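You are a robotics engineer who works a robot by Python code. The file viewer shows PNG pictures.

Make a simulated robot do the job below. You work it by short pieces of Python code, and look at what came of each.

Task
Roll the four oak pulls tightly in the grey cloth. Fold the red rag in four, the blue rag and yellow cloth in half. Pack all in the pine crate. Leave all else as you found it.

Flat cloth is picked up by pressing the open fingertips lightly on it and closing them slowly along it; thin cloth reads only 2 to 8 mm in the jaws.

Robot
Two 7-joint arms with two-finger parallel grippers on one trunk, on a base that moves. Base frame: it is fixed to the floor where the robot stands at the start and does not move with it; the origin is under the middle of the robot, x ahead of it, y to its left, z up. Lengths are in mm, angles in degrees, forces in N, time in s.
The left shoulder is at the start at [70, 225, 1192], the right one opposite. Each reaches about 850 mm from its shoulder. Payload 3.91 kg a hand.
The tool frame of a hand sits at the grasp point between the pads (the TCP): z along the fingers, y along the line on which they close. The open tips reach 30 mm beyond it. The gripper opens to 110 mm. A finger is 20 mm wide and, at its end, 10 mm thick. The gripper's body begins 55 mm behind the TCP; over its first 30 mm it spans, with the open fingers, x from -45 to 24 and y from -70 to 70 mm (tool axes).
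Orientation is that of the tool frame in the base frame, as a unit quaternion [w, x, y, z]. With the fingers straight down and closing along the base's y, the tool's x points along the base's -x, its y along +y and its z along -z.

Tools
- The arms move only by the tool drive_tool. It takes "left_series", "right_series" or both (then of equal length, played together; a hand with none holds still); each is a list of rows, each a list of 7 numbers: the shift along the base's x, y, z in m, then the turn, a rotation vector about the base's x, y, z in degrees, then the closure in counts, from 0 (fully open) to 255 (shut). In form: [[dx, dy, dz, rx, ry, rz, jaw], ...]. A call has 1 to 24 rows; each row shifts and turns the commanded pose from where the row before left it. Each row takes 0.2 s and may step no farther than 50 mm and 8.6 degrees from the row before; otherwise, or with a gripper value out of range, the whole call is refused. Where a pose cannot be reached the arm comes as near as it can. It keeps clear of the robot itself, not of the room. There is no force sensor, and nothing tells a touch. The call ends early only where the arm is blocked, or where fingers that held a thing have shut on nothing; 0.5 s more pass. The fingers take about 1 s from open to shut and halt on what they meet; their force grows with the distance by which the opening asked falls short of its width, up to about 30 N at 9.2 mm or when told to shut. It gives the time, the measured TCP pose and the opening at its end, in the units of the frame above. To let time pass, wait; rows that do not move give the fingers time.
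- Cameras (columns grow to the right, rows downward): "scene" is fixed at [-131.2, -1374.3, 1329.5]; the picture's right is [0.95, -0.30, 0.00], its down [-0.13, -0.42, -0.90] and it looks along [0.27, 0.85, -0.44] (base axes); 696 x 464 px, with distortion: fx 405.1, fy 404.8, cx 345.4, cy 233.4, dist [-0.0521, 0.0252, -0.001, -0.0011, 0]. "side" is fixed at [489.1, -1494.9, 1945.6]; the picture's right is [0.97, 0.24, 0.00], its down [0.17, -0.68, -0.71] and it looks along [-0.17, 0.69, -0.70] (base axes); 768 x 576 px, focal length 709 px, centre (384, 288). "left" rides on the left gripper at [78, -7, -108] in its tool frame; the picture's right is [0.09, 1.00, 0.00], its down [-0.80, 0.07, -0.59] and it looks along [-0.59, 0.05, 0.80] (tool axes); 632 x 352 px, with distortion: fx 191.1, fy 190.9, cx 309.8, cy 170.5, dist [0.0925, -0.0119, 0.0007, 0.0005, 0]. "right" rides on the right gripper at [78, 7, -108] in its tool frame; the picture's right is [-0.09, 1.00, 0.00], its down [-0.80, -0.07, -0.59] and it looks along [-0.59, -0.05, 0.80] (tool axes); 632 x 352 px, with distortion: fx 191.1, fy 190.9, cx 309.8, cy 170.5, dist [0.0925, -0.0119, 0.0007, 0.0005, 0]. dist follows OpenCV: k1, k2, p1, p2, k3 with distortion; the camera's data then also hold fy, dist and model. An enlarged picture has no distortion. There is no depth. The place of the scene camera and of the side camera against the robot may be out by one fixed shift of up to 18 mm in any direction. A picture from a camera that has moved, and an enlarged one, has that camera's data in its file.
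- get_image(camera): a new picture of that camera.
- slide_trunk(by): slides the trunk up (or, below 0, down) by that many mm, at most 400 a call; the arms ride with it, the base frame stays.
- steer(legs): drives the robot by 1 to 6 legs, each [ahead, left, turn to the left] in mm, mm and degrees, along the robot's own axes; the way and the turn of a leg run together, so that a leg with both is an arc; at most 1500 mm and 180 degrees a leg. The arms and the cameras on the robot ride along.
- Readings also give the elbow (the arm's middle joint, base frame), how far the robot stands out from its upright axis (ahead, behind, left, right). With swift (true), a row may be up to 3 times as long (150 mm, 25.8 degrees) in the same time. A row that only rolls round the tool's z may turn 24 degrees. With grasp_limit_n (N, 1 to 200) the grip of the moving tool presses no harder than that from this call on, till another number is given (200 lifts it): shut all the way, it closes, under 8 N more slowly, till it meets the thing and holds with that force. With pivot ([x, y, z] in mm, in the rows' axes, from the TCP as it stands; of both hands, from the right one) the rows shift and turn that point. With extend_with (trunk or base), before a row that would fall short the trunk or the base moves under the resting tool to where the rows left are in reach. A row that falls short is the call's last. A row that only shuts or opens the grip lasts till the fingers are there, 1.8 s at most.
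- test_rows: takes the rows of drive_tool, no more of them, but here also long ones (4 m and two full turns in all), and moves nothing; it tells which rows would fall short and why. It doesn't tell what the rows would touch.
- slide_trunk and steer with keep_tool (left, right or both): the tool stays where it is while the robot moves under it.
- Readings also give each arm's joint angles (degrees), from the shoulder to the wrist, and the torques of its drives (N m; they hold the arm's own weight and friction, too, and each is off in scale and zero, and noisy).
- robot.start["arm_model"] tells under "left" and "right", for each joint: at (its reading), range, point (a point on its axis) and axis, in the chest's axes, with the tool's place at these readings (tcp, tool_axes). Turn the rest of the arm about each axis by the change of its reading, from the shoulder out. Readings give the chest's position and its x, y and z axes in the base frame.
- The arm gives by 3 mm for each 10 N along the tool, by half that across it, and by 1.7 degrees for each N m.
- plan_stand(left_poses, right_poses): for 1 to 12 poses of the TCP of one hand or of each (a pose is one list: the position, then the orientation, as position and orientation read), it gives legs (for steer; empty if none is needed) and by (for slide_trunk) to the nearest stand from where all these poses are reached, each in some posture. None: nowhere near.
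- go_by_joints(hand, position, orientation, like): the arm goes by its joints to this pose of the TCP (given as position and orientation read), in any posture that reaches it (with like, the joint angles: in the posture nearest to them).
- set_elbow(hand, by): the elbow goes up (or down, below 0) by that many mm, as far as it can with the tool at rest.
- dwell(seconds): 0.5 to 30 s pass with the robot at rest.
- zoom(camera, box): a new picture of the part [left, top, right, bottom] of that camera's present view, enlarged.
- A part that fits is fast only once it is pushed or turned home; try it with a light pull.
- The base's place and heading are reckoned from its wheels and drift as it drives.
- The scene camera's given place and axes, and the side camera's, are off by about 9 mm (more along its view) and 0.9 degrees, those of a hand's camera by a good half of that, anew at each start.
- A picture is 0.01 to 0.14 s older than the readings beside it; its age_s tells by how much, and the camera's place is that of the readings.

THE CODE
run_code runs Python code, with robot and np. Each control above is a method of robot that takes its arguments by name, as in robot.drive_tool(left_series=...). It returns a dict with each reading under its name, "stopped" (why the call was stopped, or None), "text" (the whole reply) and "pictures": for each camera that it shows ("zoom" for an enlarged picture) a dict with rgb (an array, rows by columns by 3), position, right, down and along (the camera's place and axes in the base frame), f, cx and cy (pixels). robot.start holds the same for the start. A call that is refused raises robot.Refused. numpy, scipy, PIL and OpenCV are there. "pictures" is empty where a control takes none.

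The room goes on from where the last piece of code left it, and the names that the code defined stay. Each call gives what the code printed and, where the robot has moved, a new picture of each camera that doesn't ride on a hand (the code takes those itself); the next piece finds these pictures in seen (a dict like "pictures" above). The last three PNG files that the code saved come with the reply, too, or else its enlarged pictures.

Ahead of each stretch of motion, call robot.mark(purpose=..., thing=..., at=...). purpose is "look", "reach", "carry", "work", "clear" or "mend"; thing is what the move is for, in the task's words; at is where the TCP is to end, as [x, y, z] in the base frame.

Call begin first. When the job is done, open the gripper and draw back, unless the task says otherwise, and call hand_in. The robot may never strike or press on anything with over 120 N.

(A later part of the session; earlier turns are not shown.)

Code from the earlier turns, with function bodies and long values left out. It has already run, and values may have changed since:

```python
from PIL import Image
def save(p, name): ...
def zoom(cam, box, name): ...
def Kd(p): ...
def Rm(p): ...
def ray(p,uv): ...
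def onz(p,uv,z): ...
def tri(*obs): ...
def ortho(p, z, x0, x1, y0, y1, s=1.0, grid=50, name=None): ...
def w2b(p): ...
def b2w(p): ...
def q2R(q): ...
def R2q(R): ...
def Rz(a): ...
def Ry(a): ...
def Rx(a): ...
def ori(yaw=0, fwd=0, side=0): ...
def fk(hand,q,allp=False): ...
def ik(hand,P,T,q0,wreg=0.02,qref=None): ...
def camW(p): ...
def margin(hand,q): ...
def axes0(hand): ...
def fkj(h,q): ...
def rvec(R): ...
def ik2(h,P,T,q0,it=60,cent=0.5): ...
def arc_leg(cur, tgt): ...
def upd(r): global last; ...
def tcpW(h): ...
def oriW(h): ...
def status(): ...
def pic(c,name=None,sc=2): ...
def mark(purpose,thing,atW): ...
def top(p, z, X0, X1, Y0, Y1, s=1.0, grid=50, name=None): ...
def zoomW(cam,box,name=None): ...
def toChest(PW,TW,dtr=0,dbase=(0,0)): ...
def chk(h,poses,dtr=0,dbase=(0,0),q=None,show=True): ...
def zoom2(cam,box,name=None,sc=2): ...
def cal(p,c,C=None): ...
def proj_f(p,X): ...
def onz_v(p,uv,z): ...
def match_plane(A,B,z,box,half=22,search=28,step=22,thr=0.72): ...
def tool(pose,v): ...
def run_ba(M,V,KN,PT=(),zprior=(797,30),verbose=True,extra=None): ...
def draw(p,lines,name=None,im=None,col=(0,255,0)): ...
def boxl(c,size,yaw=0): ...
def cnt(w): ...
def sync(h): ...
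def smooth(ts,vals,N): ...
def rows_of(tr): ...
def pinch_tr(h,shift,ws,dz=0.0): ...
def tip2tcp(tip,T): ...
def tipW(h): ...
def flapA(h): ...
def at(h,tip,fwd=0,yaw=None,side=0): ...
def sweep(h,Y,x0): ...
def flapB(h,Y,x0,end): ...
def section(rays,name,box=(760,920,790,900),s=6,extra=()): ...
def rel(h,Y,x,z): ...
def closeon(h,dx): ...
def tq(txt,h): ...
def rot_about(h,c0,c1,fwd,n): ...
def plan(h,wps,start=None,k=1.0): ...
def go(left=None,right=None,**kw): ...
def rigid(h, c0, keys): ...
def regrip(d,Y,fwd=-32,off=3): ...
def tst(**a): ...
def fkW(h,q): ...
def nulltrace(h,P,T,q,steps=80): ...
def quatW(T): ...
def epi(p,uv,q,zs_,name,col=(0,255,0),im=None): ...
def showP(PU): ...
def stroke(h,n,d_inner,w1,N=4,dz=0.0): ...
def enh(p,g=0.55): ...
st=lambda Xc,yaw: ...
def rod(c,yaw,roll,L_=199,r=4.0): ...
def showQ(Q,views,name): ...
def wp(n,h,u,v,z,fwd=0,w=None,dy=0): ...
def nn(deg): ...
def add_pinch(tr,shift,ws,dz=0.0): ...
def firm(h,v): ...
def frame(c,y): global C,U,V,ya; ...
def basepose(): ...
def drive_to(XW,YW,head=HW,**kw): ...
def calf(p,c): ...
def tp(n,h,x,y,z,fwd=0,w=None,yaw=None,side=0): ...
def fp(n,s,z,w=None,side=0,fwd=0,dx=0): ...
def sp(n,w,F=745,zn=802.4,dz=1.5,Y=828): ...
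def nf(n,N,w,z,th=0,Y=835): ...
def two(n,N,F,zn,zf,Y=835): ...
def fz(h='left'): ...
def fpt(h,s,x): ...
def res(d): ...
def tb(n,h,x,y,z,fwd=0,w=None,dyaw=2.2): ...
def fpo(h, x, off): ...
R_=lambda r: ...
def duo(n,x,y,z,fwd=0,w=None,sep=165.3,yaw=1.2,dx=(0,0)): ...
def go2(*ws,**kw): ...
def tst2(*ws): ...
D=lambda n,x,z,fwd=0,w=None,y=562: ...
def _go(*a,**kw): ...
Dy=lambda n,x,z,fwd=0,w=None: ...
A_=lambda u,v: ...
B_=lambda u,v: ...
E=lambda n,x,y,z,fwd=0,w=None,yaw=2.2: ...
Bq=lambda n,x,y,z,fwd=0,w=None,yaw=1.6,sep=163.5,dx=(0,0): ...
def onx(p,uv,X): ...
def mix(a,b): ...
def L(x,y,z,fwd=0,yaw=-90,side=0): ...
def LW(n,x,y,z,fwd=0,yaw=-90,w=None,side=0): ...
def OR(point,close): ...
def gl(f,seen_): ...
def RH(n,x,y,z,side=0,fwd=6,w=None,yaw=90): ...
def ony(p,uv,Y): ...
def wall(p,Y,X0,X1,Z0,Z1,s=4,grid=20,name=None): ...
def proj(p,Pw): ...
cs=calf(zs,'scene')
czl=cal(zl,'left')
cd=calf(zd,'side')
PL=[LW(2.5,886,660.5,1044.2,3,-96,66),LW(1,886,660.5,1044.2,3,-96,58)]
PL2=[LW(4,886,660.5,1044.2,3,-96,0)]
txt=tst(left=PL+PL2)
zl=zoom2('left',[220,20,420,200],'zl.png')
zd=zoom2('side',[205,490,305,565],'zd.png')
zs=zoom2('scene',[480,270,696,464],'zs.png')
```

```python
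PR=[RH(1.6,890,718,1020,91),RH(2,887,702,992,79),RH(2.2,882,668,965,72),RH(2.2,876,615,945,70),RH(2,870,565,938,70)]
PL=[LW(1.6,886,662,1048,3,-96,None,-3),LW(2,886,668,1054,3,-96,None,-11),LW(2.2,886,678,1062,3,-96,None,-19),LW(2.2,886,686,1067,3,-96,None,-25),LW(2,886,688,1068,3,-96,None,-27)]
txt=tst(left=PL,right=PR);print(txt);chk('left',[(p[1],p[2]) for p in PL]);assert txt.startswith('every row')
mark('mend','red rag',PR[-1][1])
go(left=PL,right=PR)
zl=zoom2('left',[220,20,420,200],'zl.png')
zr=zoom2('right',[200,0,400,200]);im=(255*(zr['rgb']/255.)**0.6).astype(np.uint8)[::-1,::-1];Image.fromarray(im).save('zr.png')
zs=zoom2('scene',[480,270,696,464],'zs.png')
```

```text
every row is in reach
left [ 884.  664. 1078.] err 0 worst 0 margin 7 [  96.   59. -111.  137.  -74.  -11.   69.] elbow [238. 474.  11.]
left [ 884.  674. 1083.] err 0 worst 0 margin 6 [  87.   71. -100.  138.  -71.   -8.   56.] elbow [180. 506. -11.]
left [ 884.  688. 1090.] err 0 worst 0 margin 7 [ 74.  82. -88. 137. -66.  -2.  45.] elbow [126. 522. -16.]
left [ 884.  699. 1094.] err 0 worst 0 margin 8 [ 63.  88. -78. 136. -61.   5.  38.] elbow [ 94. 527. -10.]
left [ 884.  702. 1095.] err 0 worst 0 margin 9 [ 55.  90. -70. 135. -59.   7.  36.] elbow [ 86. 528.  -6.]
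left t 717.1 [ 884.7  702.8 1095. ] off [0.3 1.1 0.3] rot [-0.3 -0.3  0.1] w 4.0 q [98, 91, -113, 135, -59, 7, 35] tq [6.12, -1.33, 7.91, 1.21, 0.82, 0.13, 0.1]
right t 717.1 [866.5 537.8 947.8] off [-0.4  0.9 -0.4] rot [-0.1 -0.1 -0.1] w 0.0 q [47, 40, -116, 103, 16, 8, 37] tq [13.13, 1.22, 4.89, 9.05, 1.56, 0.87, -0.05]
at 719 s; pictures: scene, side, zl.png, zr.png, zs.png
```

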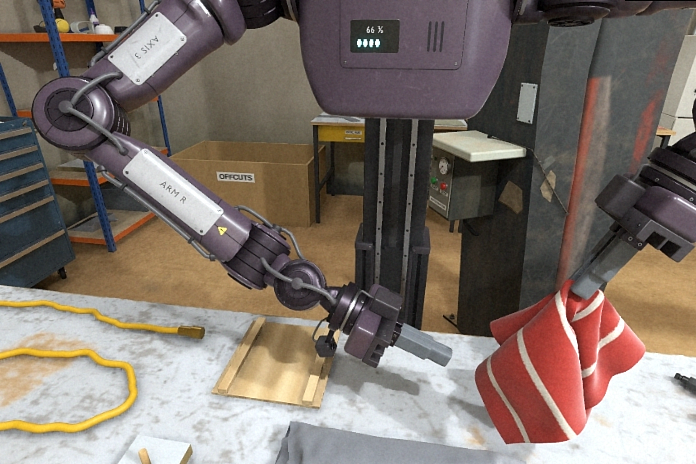

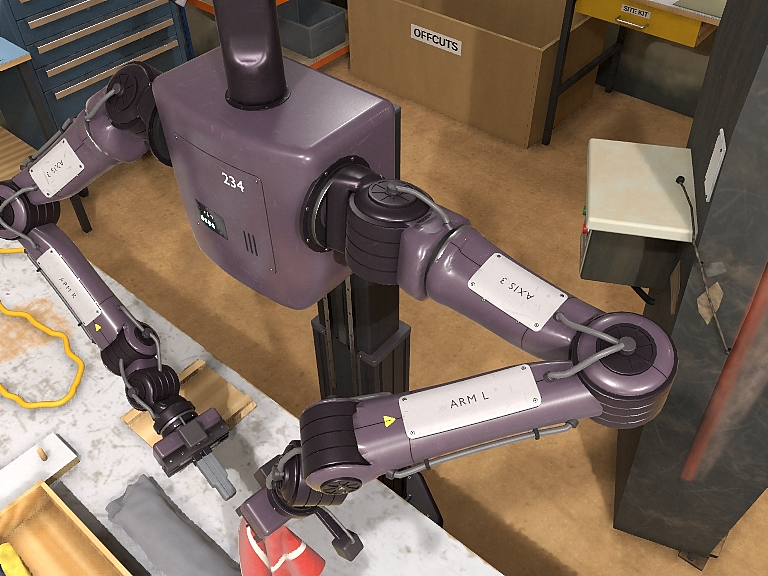

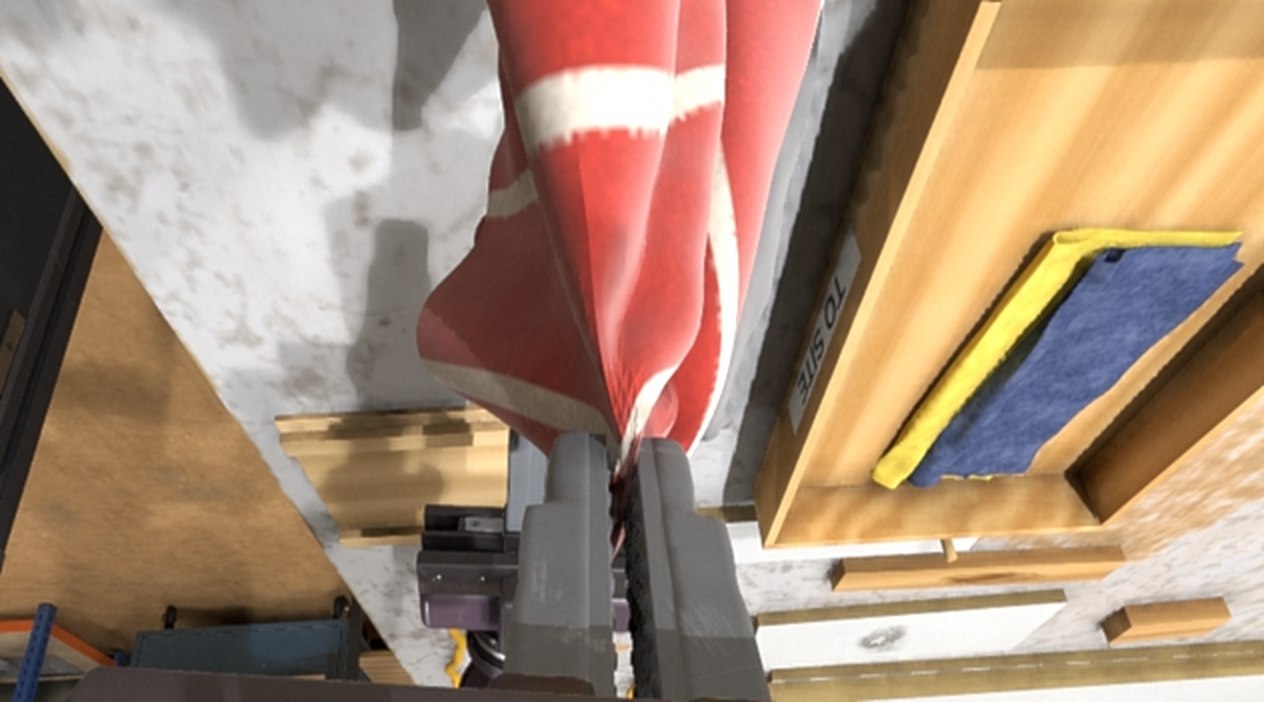

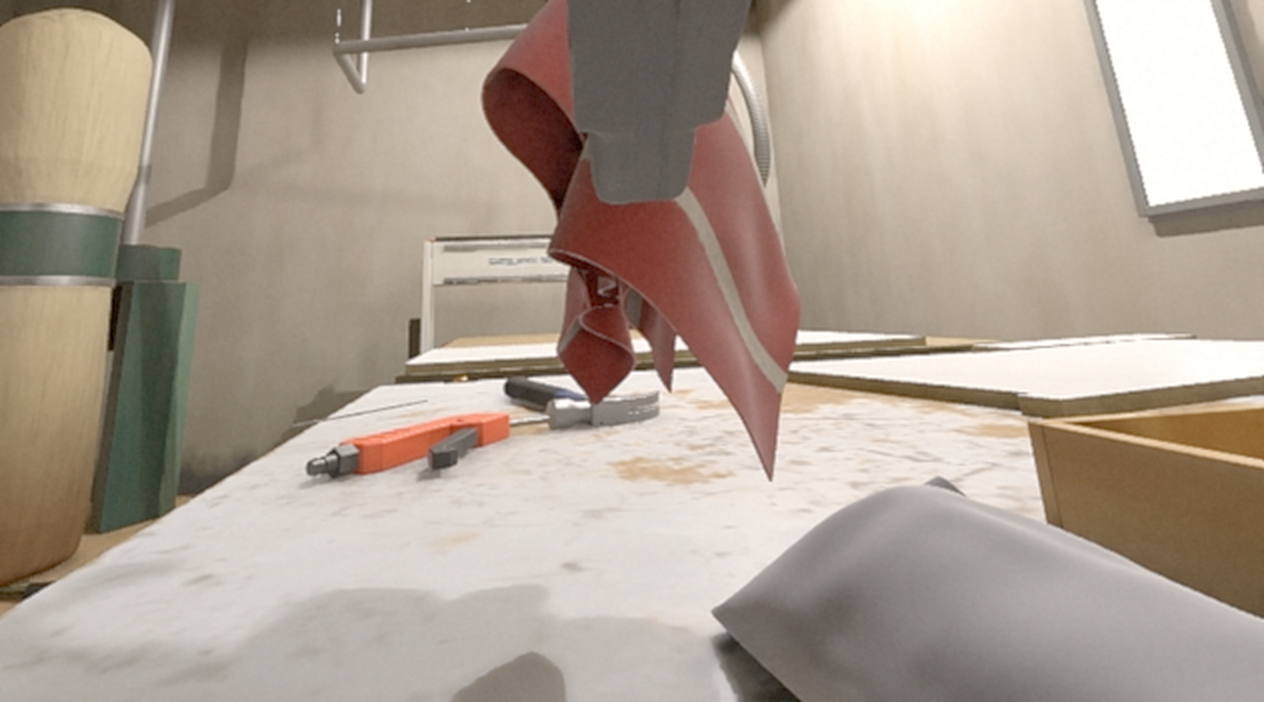

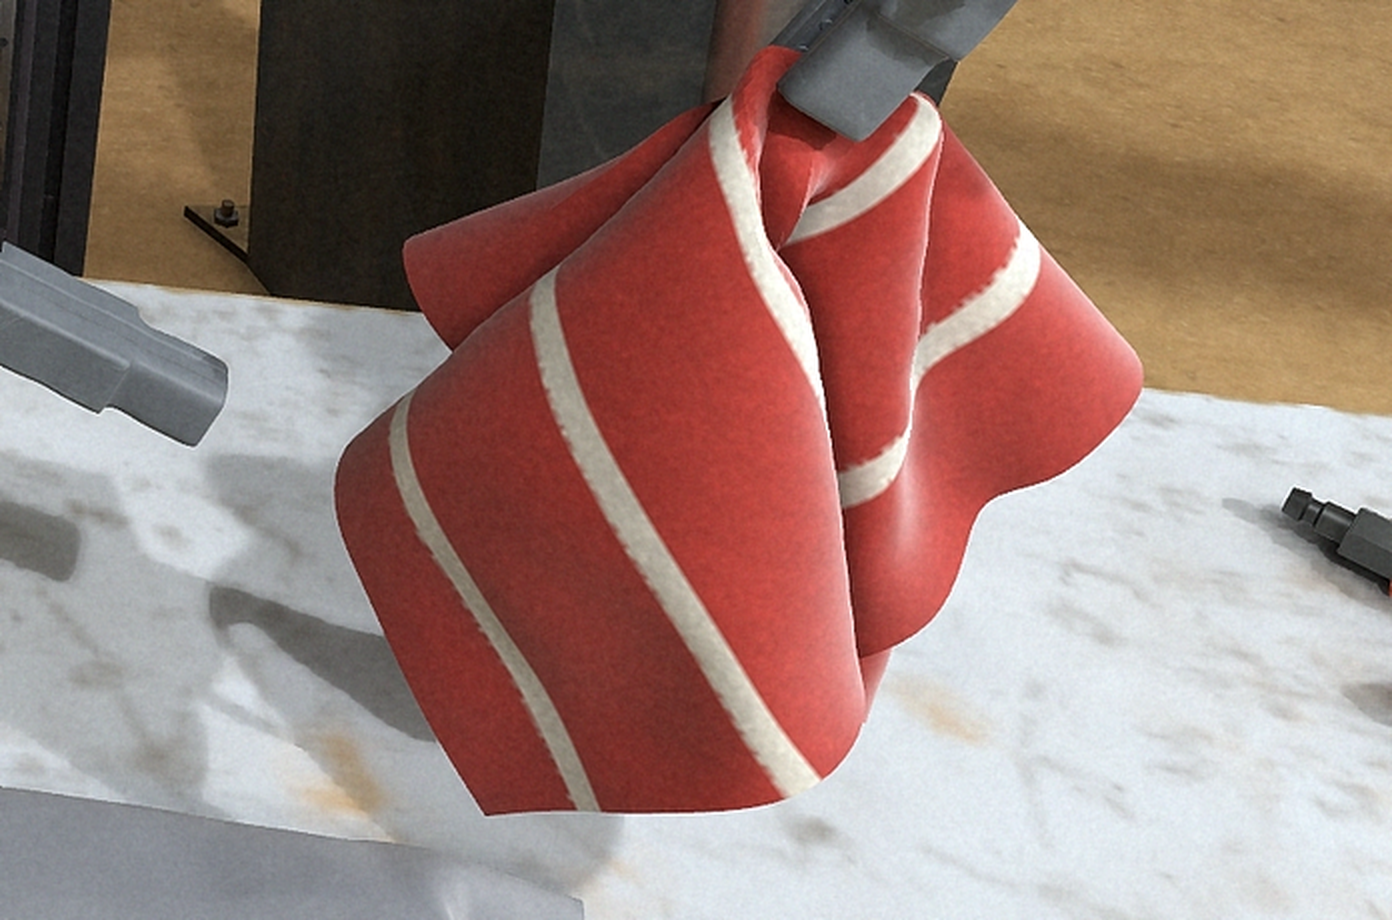

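```python
cs=calf(zs,'scene');czr=cal(zr,'right');H_,W_=zr['rgb'].shape[:2]
fl=lambda u,v:(W_-1-u,H_-1-v)
print('L2 corner',tri((cs,(486,814)),(czr,fl(772,480))))
print('stripe2 at hem',tri((cs,(585,809)),(czr,fl(783,388))))
print('stripe1 at hem',tri((cs,(808,787)),(czr,fl(798,310))))
print('I tip',tri((cs,(338,480)),(czr,fl(550,255))))
print('B tip',tri((cs,(405,250)),(czr,fl(484,95))))
for uv in ((435,710),(385,615)):
    o,v=ray(cs,uv);print([np.round(o+v*(X-o[0])/v[0]).tolist() for X in (880,900,920)])
for uv in ((735,420),(690,350),(650,295)): print([np.round(ony(czr,fl(*uv),Y)).tolist() for Y in (620,640,660)])
print('other corners',[np.round(ony(czr,fl(597,403),Y)).tolist() for Y in (700,740)],[np.round(ony(czr,fl(670,390),Y)).tolist() for Y in (700,740)])
```

```text
L2 corner (array([922.86753017, 645.0245348 , 852.68529633]), [0.7784987183972871, 0.7784987183973747])
stripe2 at hem (array([936.51623863, 663.23912999, 877.14669782]), [0.84737300520882, 0.8473730052089928])
stripe1 at hem (array([955.50579996, 702.52007624, 907.93898383]), [6.731387104318308, 6.731387104318299])
I tip (array([857.82304105, 604.26817577, 915.2597457 ]), [8.522479292060675, 8.522479292060812])
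B tip (array([833.59067275, 618.31354061, 971.53703536]), [0.04920261905412415, 0.049202619054361824])
[[880.0, 640.0, 840.0], [900.0, 633.0, 862.0], [920.0, 627.0, 885.0]]
[[880.0, 620.0, 875.0], [900.0, 615.0, 896.0], [920.0, 609.0, 917.0]]
[[904.0, 620.0, 875.0], [911.0, 640.0, 872.0], [917.0, 660.0, 869.0]]
[[893.0, 620.0, 894.0], [898.0, 640.0, 893.0], [903.0, 660.0, 892.0]]
[[882.0, 620.0, 910.0], [886.0, 640.0, 911.0], [890.0, 660.0, 911.0]]
other corners [[874.0, 700.0, 872.0], [879.0, 740.0, 867.0]] [[904.0, 700.0, 875.0], [912.0, 740.0, 871.0]]
at 719 s; pictures: none, as the robot has not moved
```

```python
PL=[LW(3,895,700,1120,4,-82,None,-17),LW(3.5,905,712,1178,6,-64,None,-8)]
PR=[RH(3,900,570,965,80,6,25),RH(3.5,945,600,985,90,6,50)]
txt=tst(left=PL,right=PR);print(txt);chk('left',[(p[1],p[2]) for p in PL]);chk('right',[(p[1],p[2]) for p in PR]);assert txt.startswith('every row')
mark('mend','red rag',RH(1,958,700,980,90)[1])
go(left=PL,right=PR)
zr=zoom2('right',[200,0,400,200]);im=(255*(zr['rgb']/255.)**0.6).astype(np.uint8)[::-1,::-1];Image.fromarray(im).save('zr.png')
zs=zoom2('scene',[480,180,696,440],'zs.png')
zd=zoom2('side',[170,470,330,576],'zd.png')
```

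```text
every row is in reach
left [ 893.  709. 1149.] err 0 worst 0 margin 5 [ 83.  85. -82. 139. -76.   8.  62.] elbow [114. 525.  -3.]
left [ 902.  716. 1208.] err 13 worst 13 margin 0 [ 118.   77. -101.  141.  -84.   15.   90.] elbow [145. 516.  37.]
right [897. 541. 970.] err 0 worst 0 margin 46 [ 25.  42. -84.  98.  -3.  22.  27.] elbow [ 171. -407. -212.]
right [942. 570. 985.] err 0 worst 0 margin 55 [ 22.  32. -73.  86.  -9.  33.  26.] elbow [ 172. -364. -242.]
left t 720.9 [ 901.3  716.5 1208.2] off [-0.5  0.4  0.7] rot [ 0.1  0.2 -0.1] w 4.0 q [128, 78, -111, 142, -84, 16, 90] tq [8.27, -4.85, 8.03, -2.27, 0.48, -0.13, 0.08]
right t 720.9 [940.8 571.3 984.3] off [-1.1  1.1 -0.7] rot [-0.1 -0.1 -0.2] w 49.6 q [43, 31, -108, 86, 25, 30, 48] tq [15.3, 0.03, 5.9, 7.3, 1.79, 1.0, 0.01]
at 723 s; pictures: scene, side, zr.png, zs.png, zd.png
```

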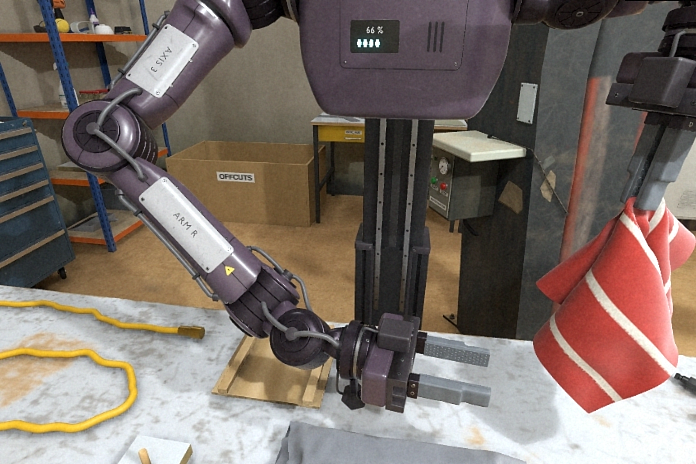

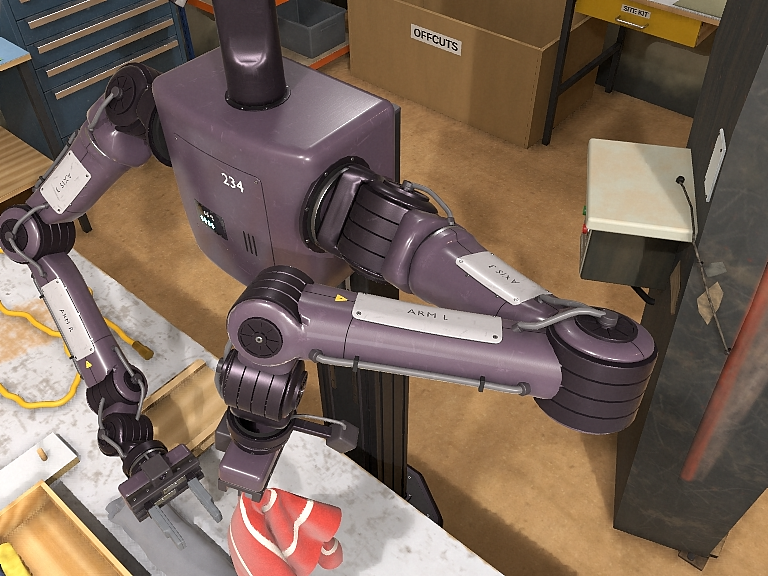

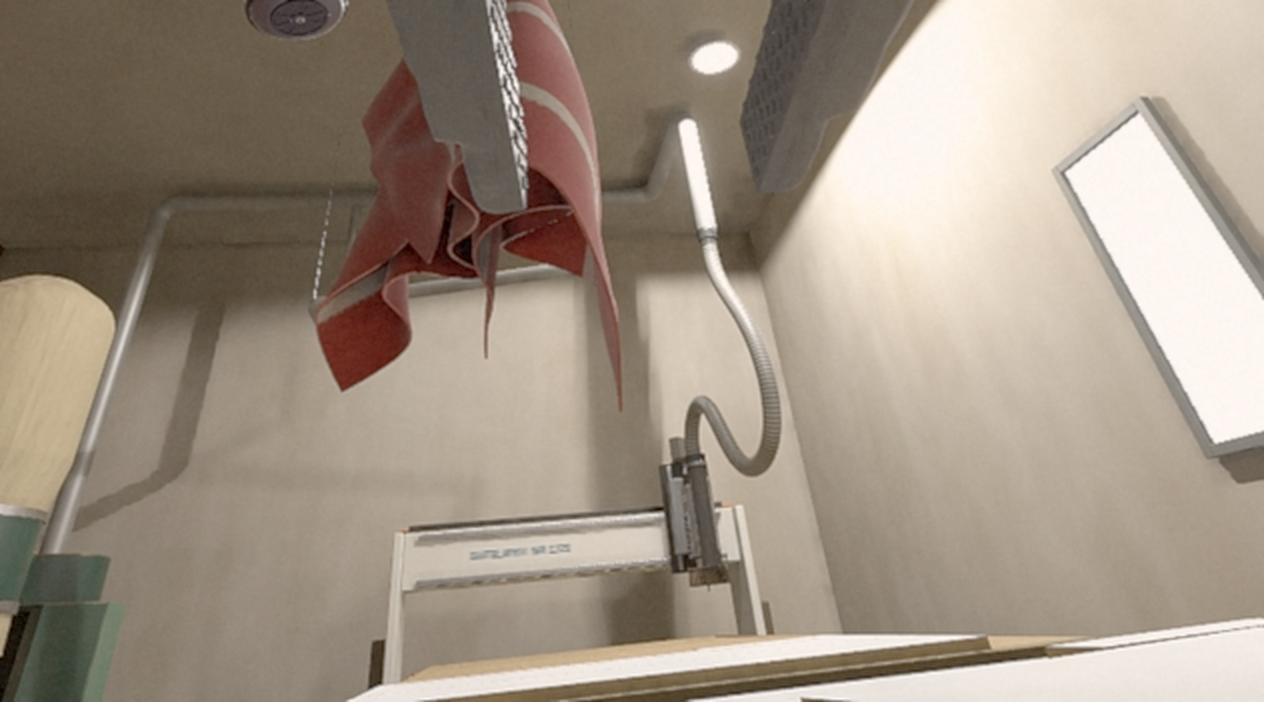

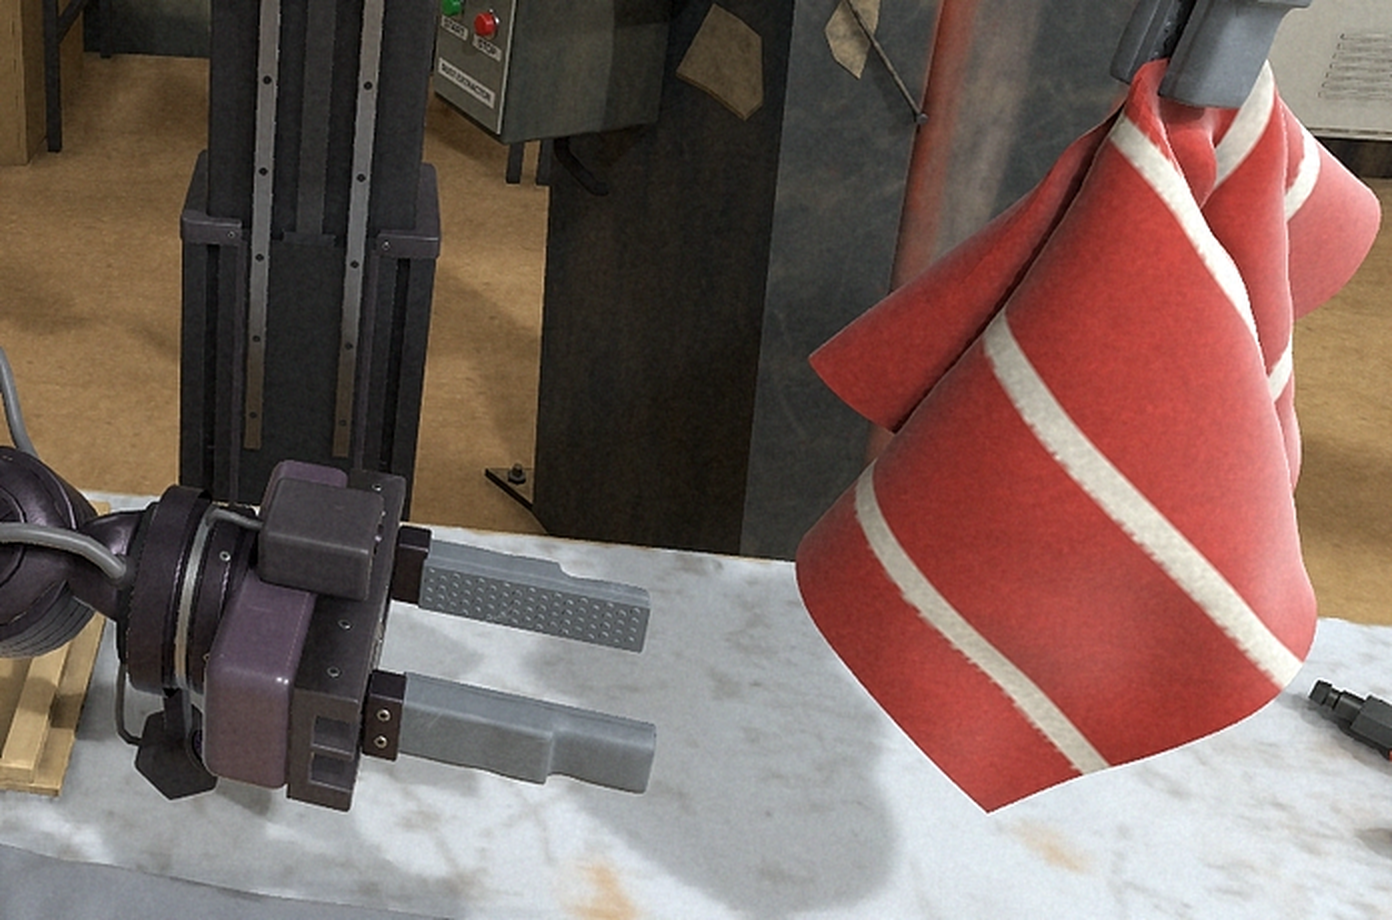

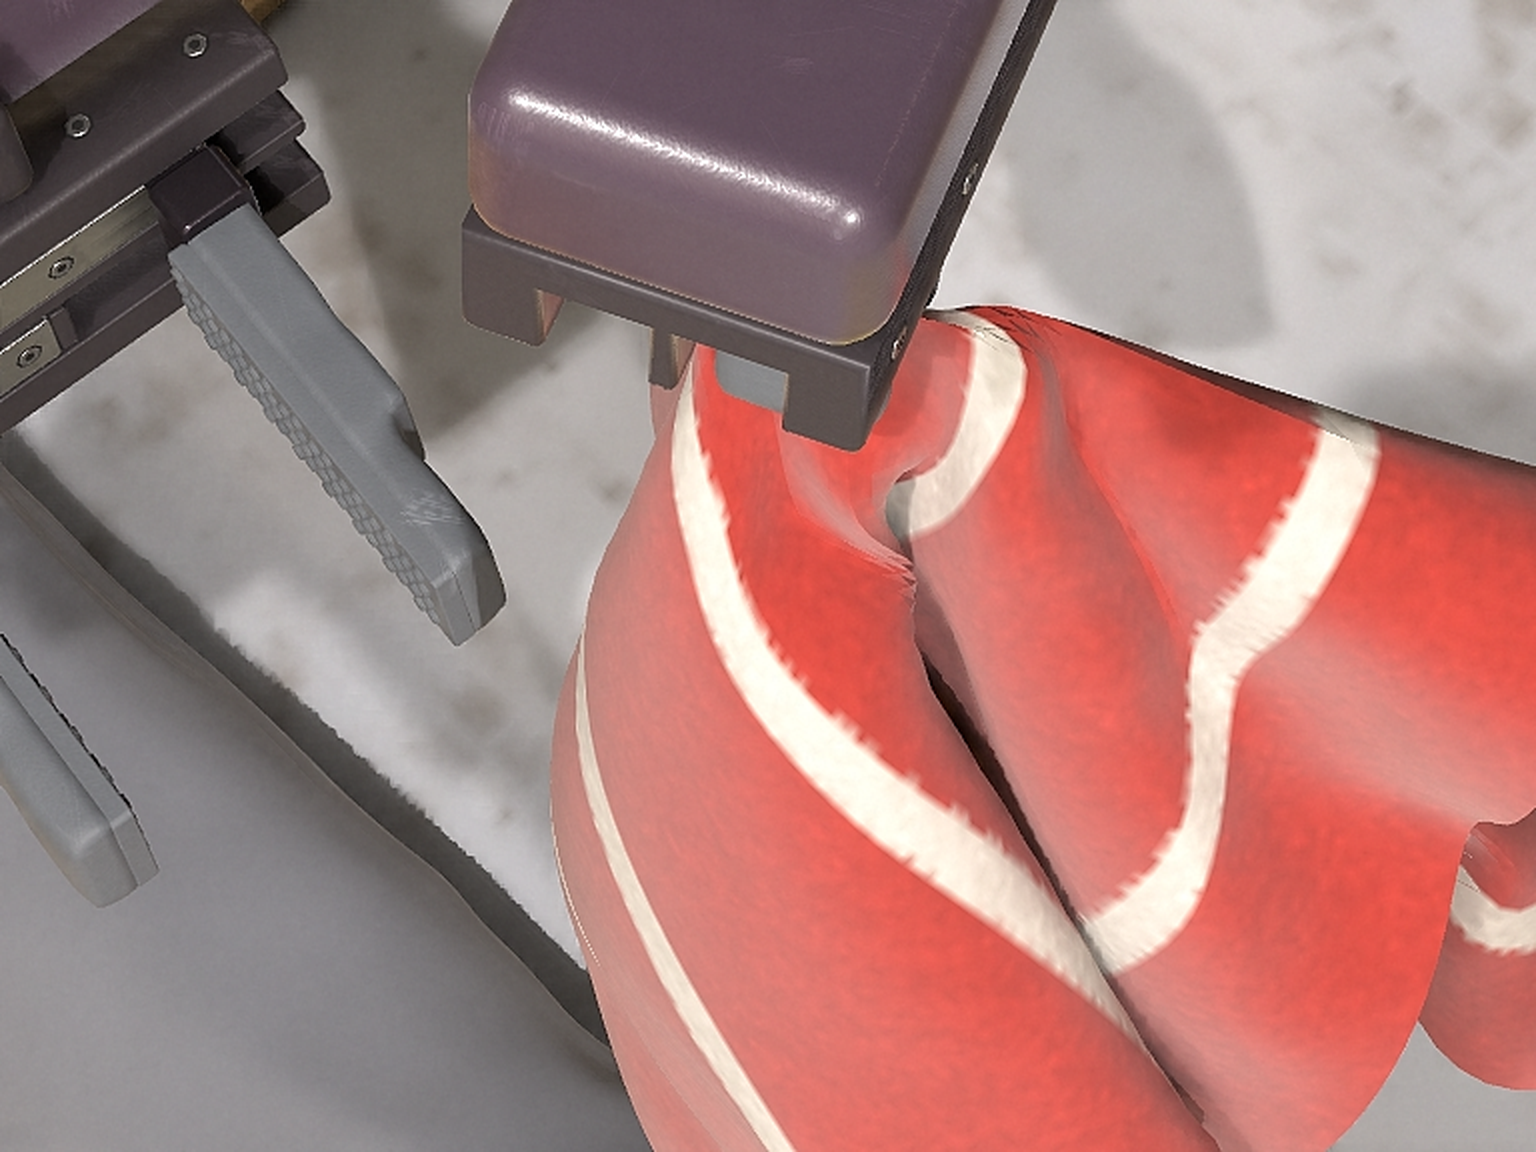

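```python
cs=calf(zs,'scene');czr=cal(zr,'right');H_,W_=zr['rgb'].shape[:2]
C,e=tri((cs,(988,811)),(czr,fl(621,410)));print('corner',np.round(C,1),e)
print('edge',[np.round(onx(cs,(905,720),X)).tolist() for X in (940,950,960)],'hem stripe',[np.round(onx(cs,(1095,770),X)).tolist() for X in (950,960,970)])
tgt=C+[-2,13,18]
PR=[RH(3,tgt[0]-3,tgt[1]-35,tgt[2]+1,90,6,46),RH(2,*tgt,90,6,40)]
txt=tst(right=PR);print(txt);assert txt.startswith('every row') and max(e)<3
go(right=PR)
zr=zoom2('right',[220,60,380,200]);im=(255*(zr['rgb']/255.)**0.6).astype(np.uint8)[::-1,::-1];Image.fromarray(im).save('zr.png')
zs=zoom2('scene',[480,280,696,440],'zs.png')
```

```text
corner [952.1 704.  956.1] [0.24714052638474734, 0.24714052638482717]
edge [[940.0, 679.0, 977.0], [950.0, 674.0, 987.0], [960.0, 669.0, 996.0]] hem stripe [[950.0, 730.0, 977.0], [960.0, 723.0, 986.0], [970.0, 717.0, 996.0]]
every row is in reach
right t 724.6 [946.6 687.8 973.2] off [-0.4  0.6 -0.9] rot [-0.   0.2  0.2] w 39.6 q [40, 11, -104, 69, 22, 26, 48] tq [15.99, -3.09, 5.61, 7.97, 1.9, 0.88, -0.04]
at 725 s; pictures: scene, side, zr.png, zs.png
```

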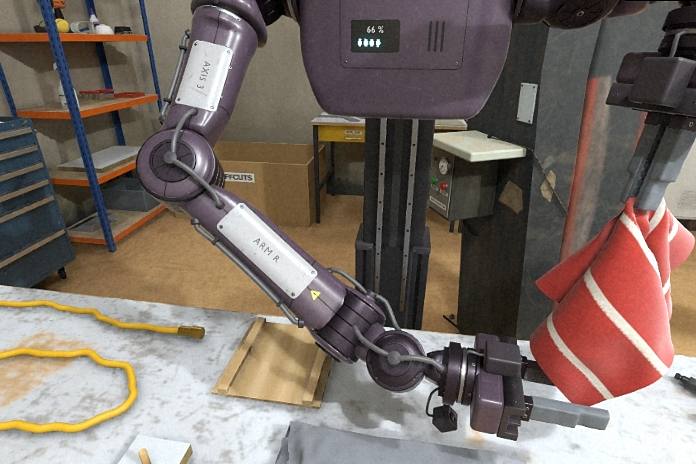

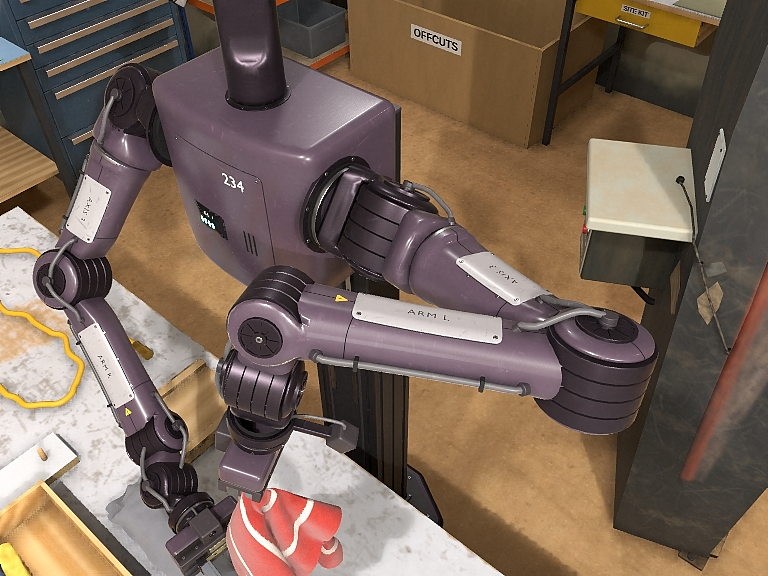

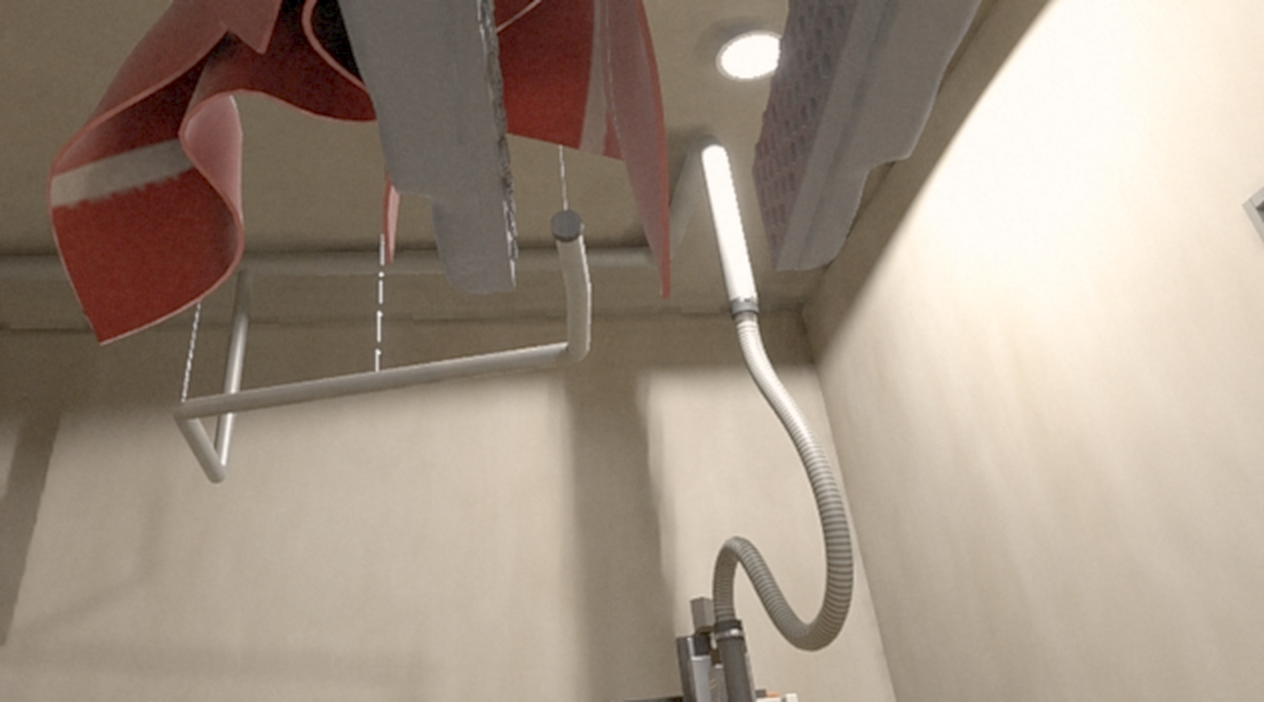

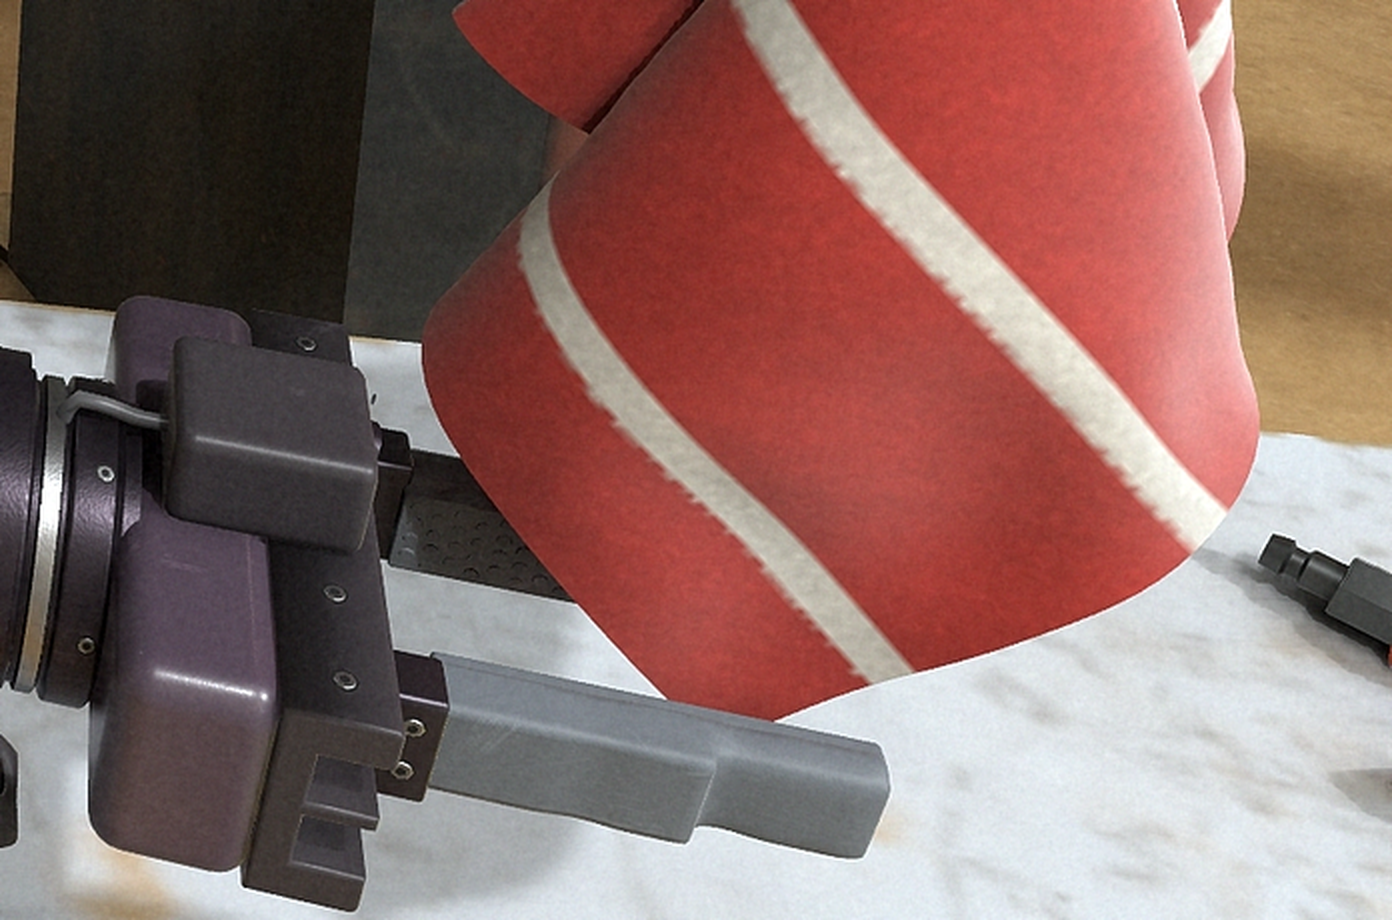

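```python
t2=C+[-1,8,15.5]
go(right=[RH(3,*t2,90,6,8),RH(1,*t2,90,6,0)])
zr=zoom2('right',[220,60,380,200]);im=(255*(zr['rgb']/255.)**0.6).astype(np.uint8)[::-1,::-1];Image.fromarray(im).save('zr.png')
# plan: right rises, left sinks
PR=[RH(3,935,690,1070,84,6),RH(3,925,690,1170,76,6),RH(2.5,920,700,1235,70,6)]
PL=[LW(3,915,760,1170,6,-72,None,-20),LW(3,915,805,1125,6,-80,None,-32),LW(2.5,915,815,1100,6,-86,None,-40)]
print(tst(left=PL,right=PR));chk('left',[(p[1],p[2]) for p in PL]);chk('right',[(p[1],p[2]) for p in PR+[RH(1,920,700,1285,70,6)]])
```

```text
right t 726.3 [948.4 683.1 971.1] off [ 0.4  0.9 -0.5] rot [-0.1 -0.2  0.2] w 2.0 q [40, 12, -104, 69, 22, 26, 48] tq [16.19, -2.95, 5.48, 7.72, 2.02, 0.91, -0.13]
every row is in reach
left [ 912.  770. 1198.] err 0 worst 5 margin 2 [ 95.  93. -83. 132. -82.  19.  60.] elbow [ 70. 529.   2.]
left [ 912.  821. 1150.] err 0 worst 0 margin 21 [ 58. 102. -66. 121. -63.  30.  35.] elbow [ 31. 525.  31.]
left [ 912.  834. 1123.] err 0 worst 0 margin 30 [ 40. 103. -60. 114. -51.  39.  25.] elbow [ 40. 524.  45.]
right [ 932.  660. 1073.] err 0 worst 0 margin 44 [ 36.  27. -84. 100.  -3.   8.  37.] elbow [ 231. -340. -221.]
right [ 922.  661. 1177.] err 0 worst 0 margin 27 [ 40.  28. -71. 117. -22. -13.  48.] elbow [ 247. -346. -205.]
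right [ 917.  672. 1245.] err 0 worst 0 margin 23 [ 49.  21. -64. 121. -39. -23.  65.] elbow [ 287. -315. -181.]
right [ 917.  672. 1295.] err 0 worst 0 margin 22 [ 57.  20. -61. 122. -45. -22.  76.] elbow [ 314. -307. -148.]
at 726 s; pictures: scene, side, zr.png
```

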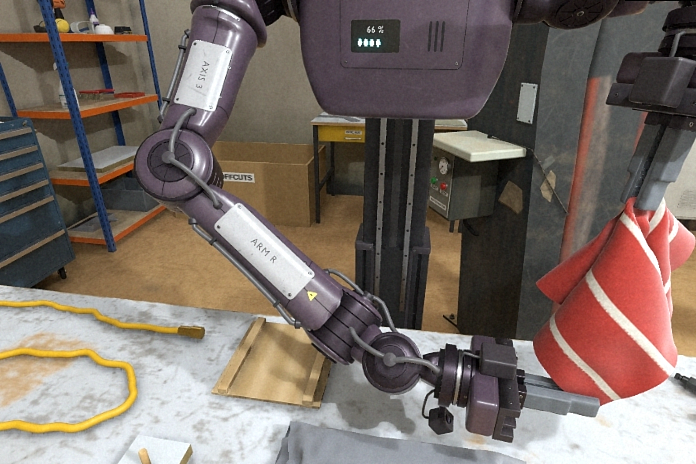

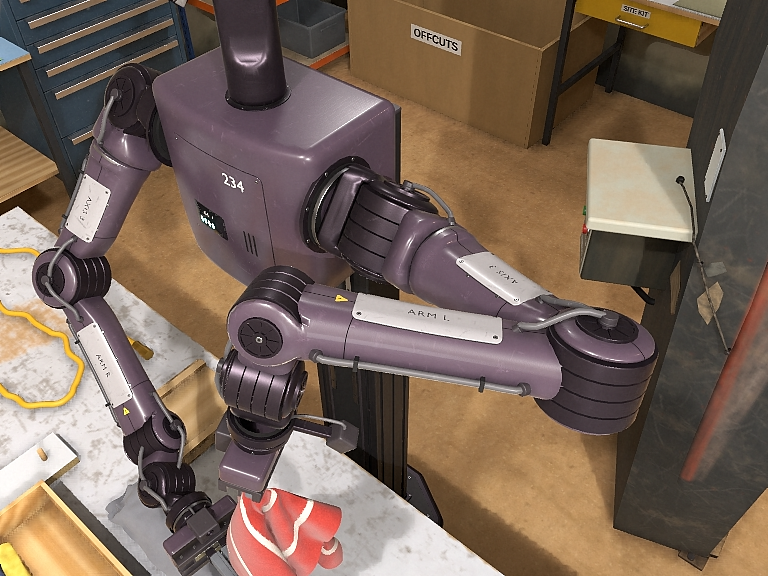

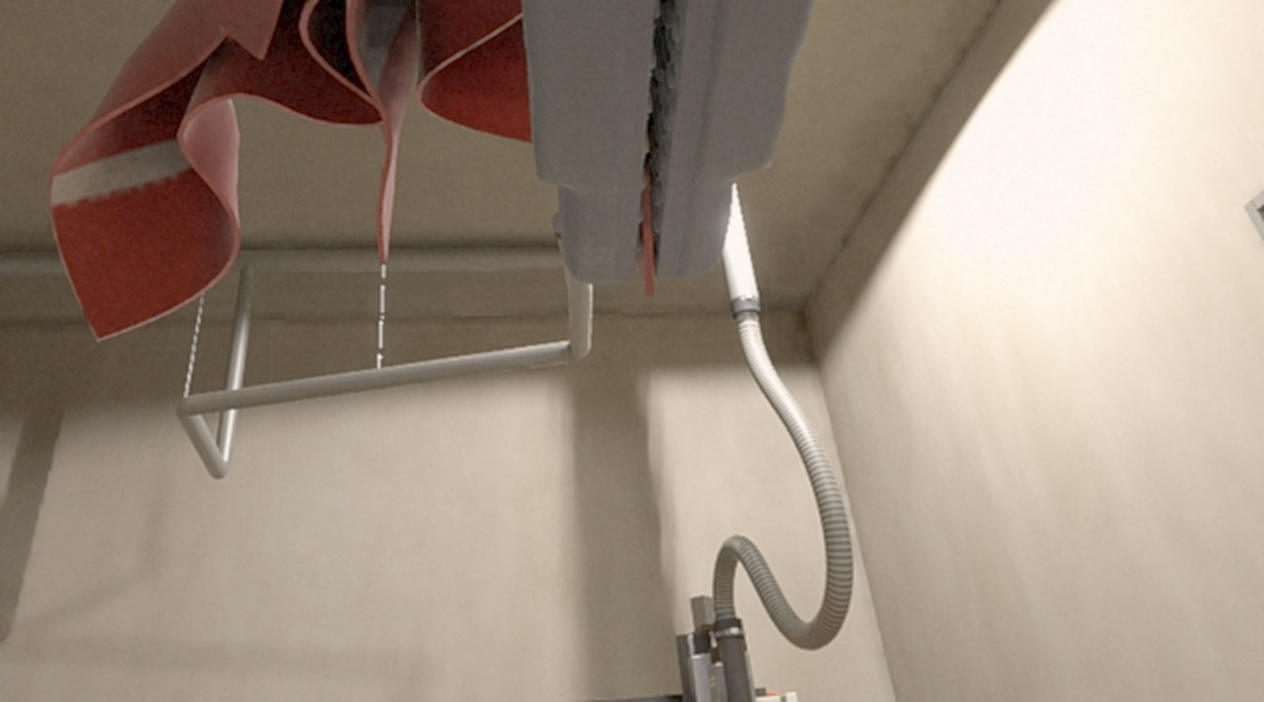

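```python
PR=[RH(3,940,680,1060,72,8),RH(3,930,670,1160,50,12),RH(3,925,690,1245,30,16)]
PL=[LW(3,915,760,1170,6,-72,None,-20),LW(3,915,805,1130,6,-80,None,-32),LW(3,915,800,1105,6,-86,None,-42)]
print(tst(left=PL,right=PR));chk('right',[(p[1],p[2]) for p in PR+[RH(1,920,700,1285,30,16)]])
```

```text
every row is in reach
right [ 936.  652. 1069.] err 0 worst 0 margin 39 [ 40.  28. -84. 105. -10.  -6.  40.] elbow [ 244. -348. -207.]
right [ 924.  648. 1179.] err 0 worst 0 margin 25 [ 57.  19. -71. 119. -54. -35.  76.] elbow [ 313. -302. -152.]
right [ 917.  676. 1270.] err 0 worst 0 margin 20 [112.  -0. -88. 109. -64.  -6. 119.] elbow [ 344. -201.  115.]
right [ 912.  686. 1310.] err 0 worst 0 margin 22 [122.  -1. -88. 106. -61.   3. 123.] elbow [ 320. -195.  160.]
at 726 s; pictures: scene, side
```

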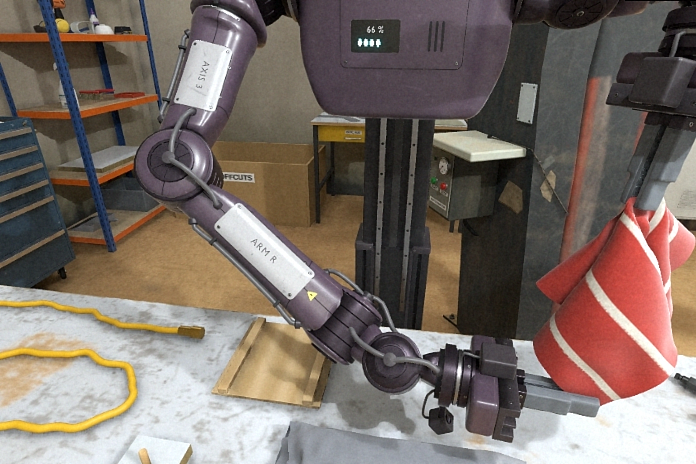

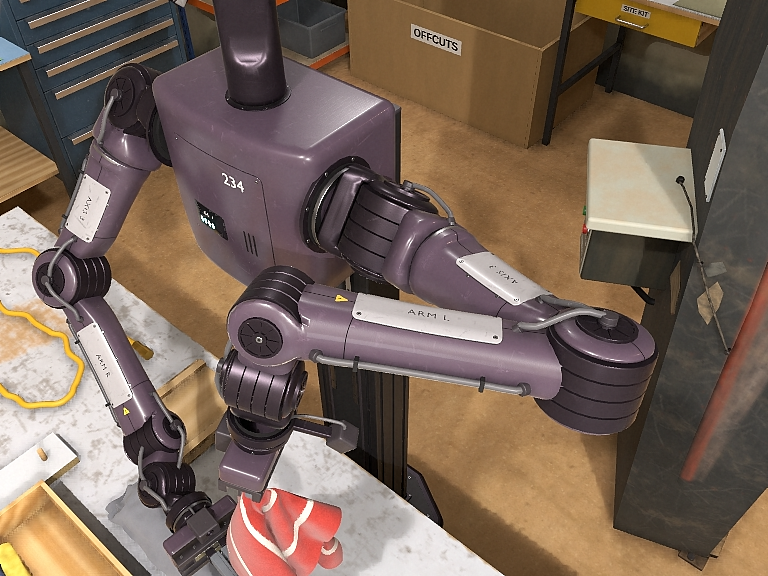

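```python
PR=[RH(3,940,680,1060,74,8),RH(3,930,672,1160,55,11),RH(3,925,690,1245,42,12),RH(2.5,922,695,1258,40,12),RH(3.5,920,690,1278,40,12)]
PL=[LW(3,915,760,1170,6,-72,None,-20),LW(3,915,805,1130,6,-80,None,-32),LW(3,915,795,1100,6,-86,None,-42),LW(2.5,915,795,1095,6,-88,45,-46),LW(3.5,915,895,1070,6,-90,50,-62)]
txt=tst(left=PL,right=PR);print(txt);chk('left',[(p[1],p[2]) for p in PL]);assert txt.startswith('every row')
mark('mend','red rag',PR[-1][1])
go(left=PL,right=PR)
pl=pic('left');im=pl['rgb'][::-1,::-1];Image.fromarray(im).resize((1264,704),Image.LANCZOS).save('s_left.png')
zs=zoom2('scene',[400,80,696,464],'zs.png')
zd=zoom2('side',[150,400,400,576],'zd.png')
```

```text
every row is in reach
left [ 912.  770. 1198.] err 0 worst 5 margin 2 [ 95.  93. -83. 132. -82.  19.  60.] elbow [ 70. 529.   2.]
left [ 912.  821. 1155.] err 0 worst 0 margin 20 [ 58. 103. -65. 121. -64.  30.  35.] elbow [ 30. 525.  32.]
left [ 912.  815. 1122.] err 0 worst 0 margin 28 [ 41. 103. -62. 116. -49.  38.  27.] elbow [ 41. 525.  42.]
left [ 912.  816. 1116.] err 0 worst 0 margin 31 [ 34. 103. -59. 113. -44.  43.  25.] elbow [ 47. 524.  45.]
left [ 912.  921. 1084.] err 0 worst 0 margin 0 [ 46.  83. -70.  69. -84.  64. -24.] elbow [110. 523. -34.]
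left t 730.0 [ 911.5  922.2 1084.3] off [-0.4  0.9  0.3] rot [-0.1 -0.4  0.2] w 49.6 q [88, 86, -120, 74, -71, 70, -16] tq [8.81, 0.49, 7.7, -1.4, -0.37, 0.88, 0.03]
right t 730.0 [ 913.1  671.6 1300.2] off [-0.7  0.5 -0.3] rot [-0. -0.  0.] w 2.0 q [100, 6, -76, 113, -67, -11, 114] tq [19.11, 0.85, 8.04, -3.17, 1.54, -0.49, -0.13]
at 733 s; pictures: scene, side, s_left.png, zs.png, zd.png
```

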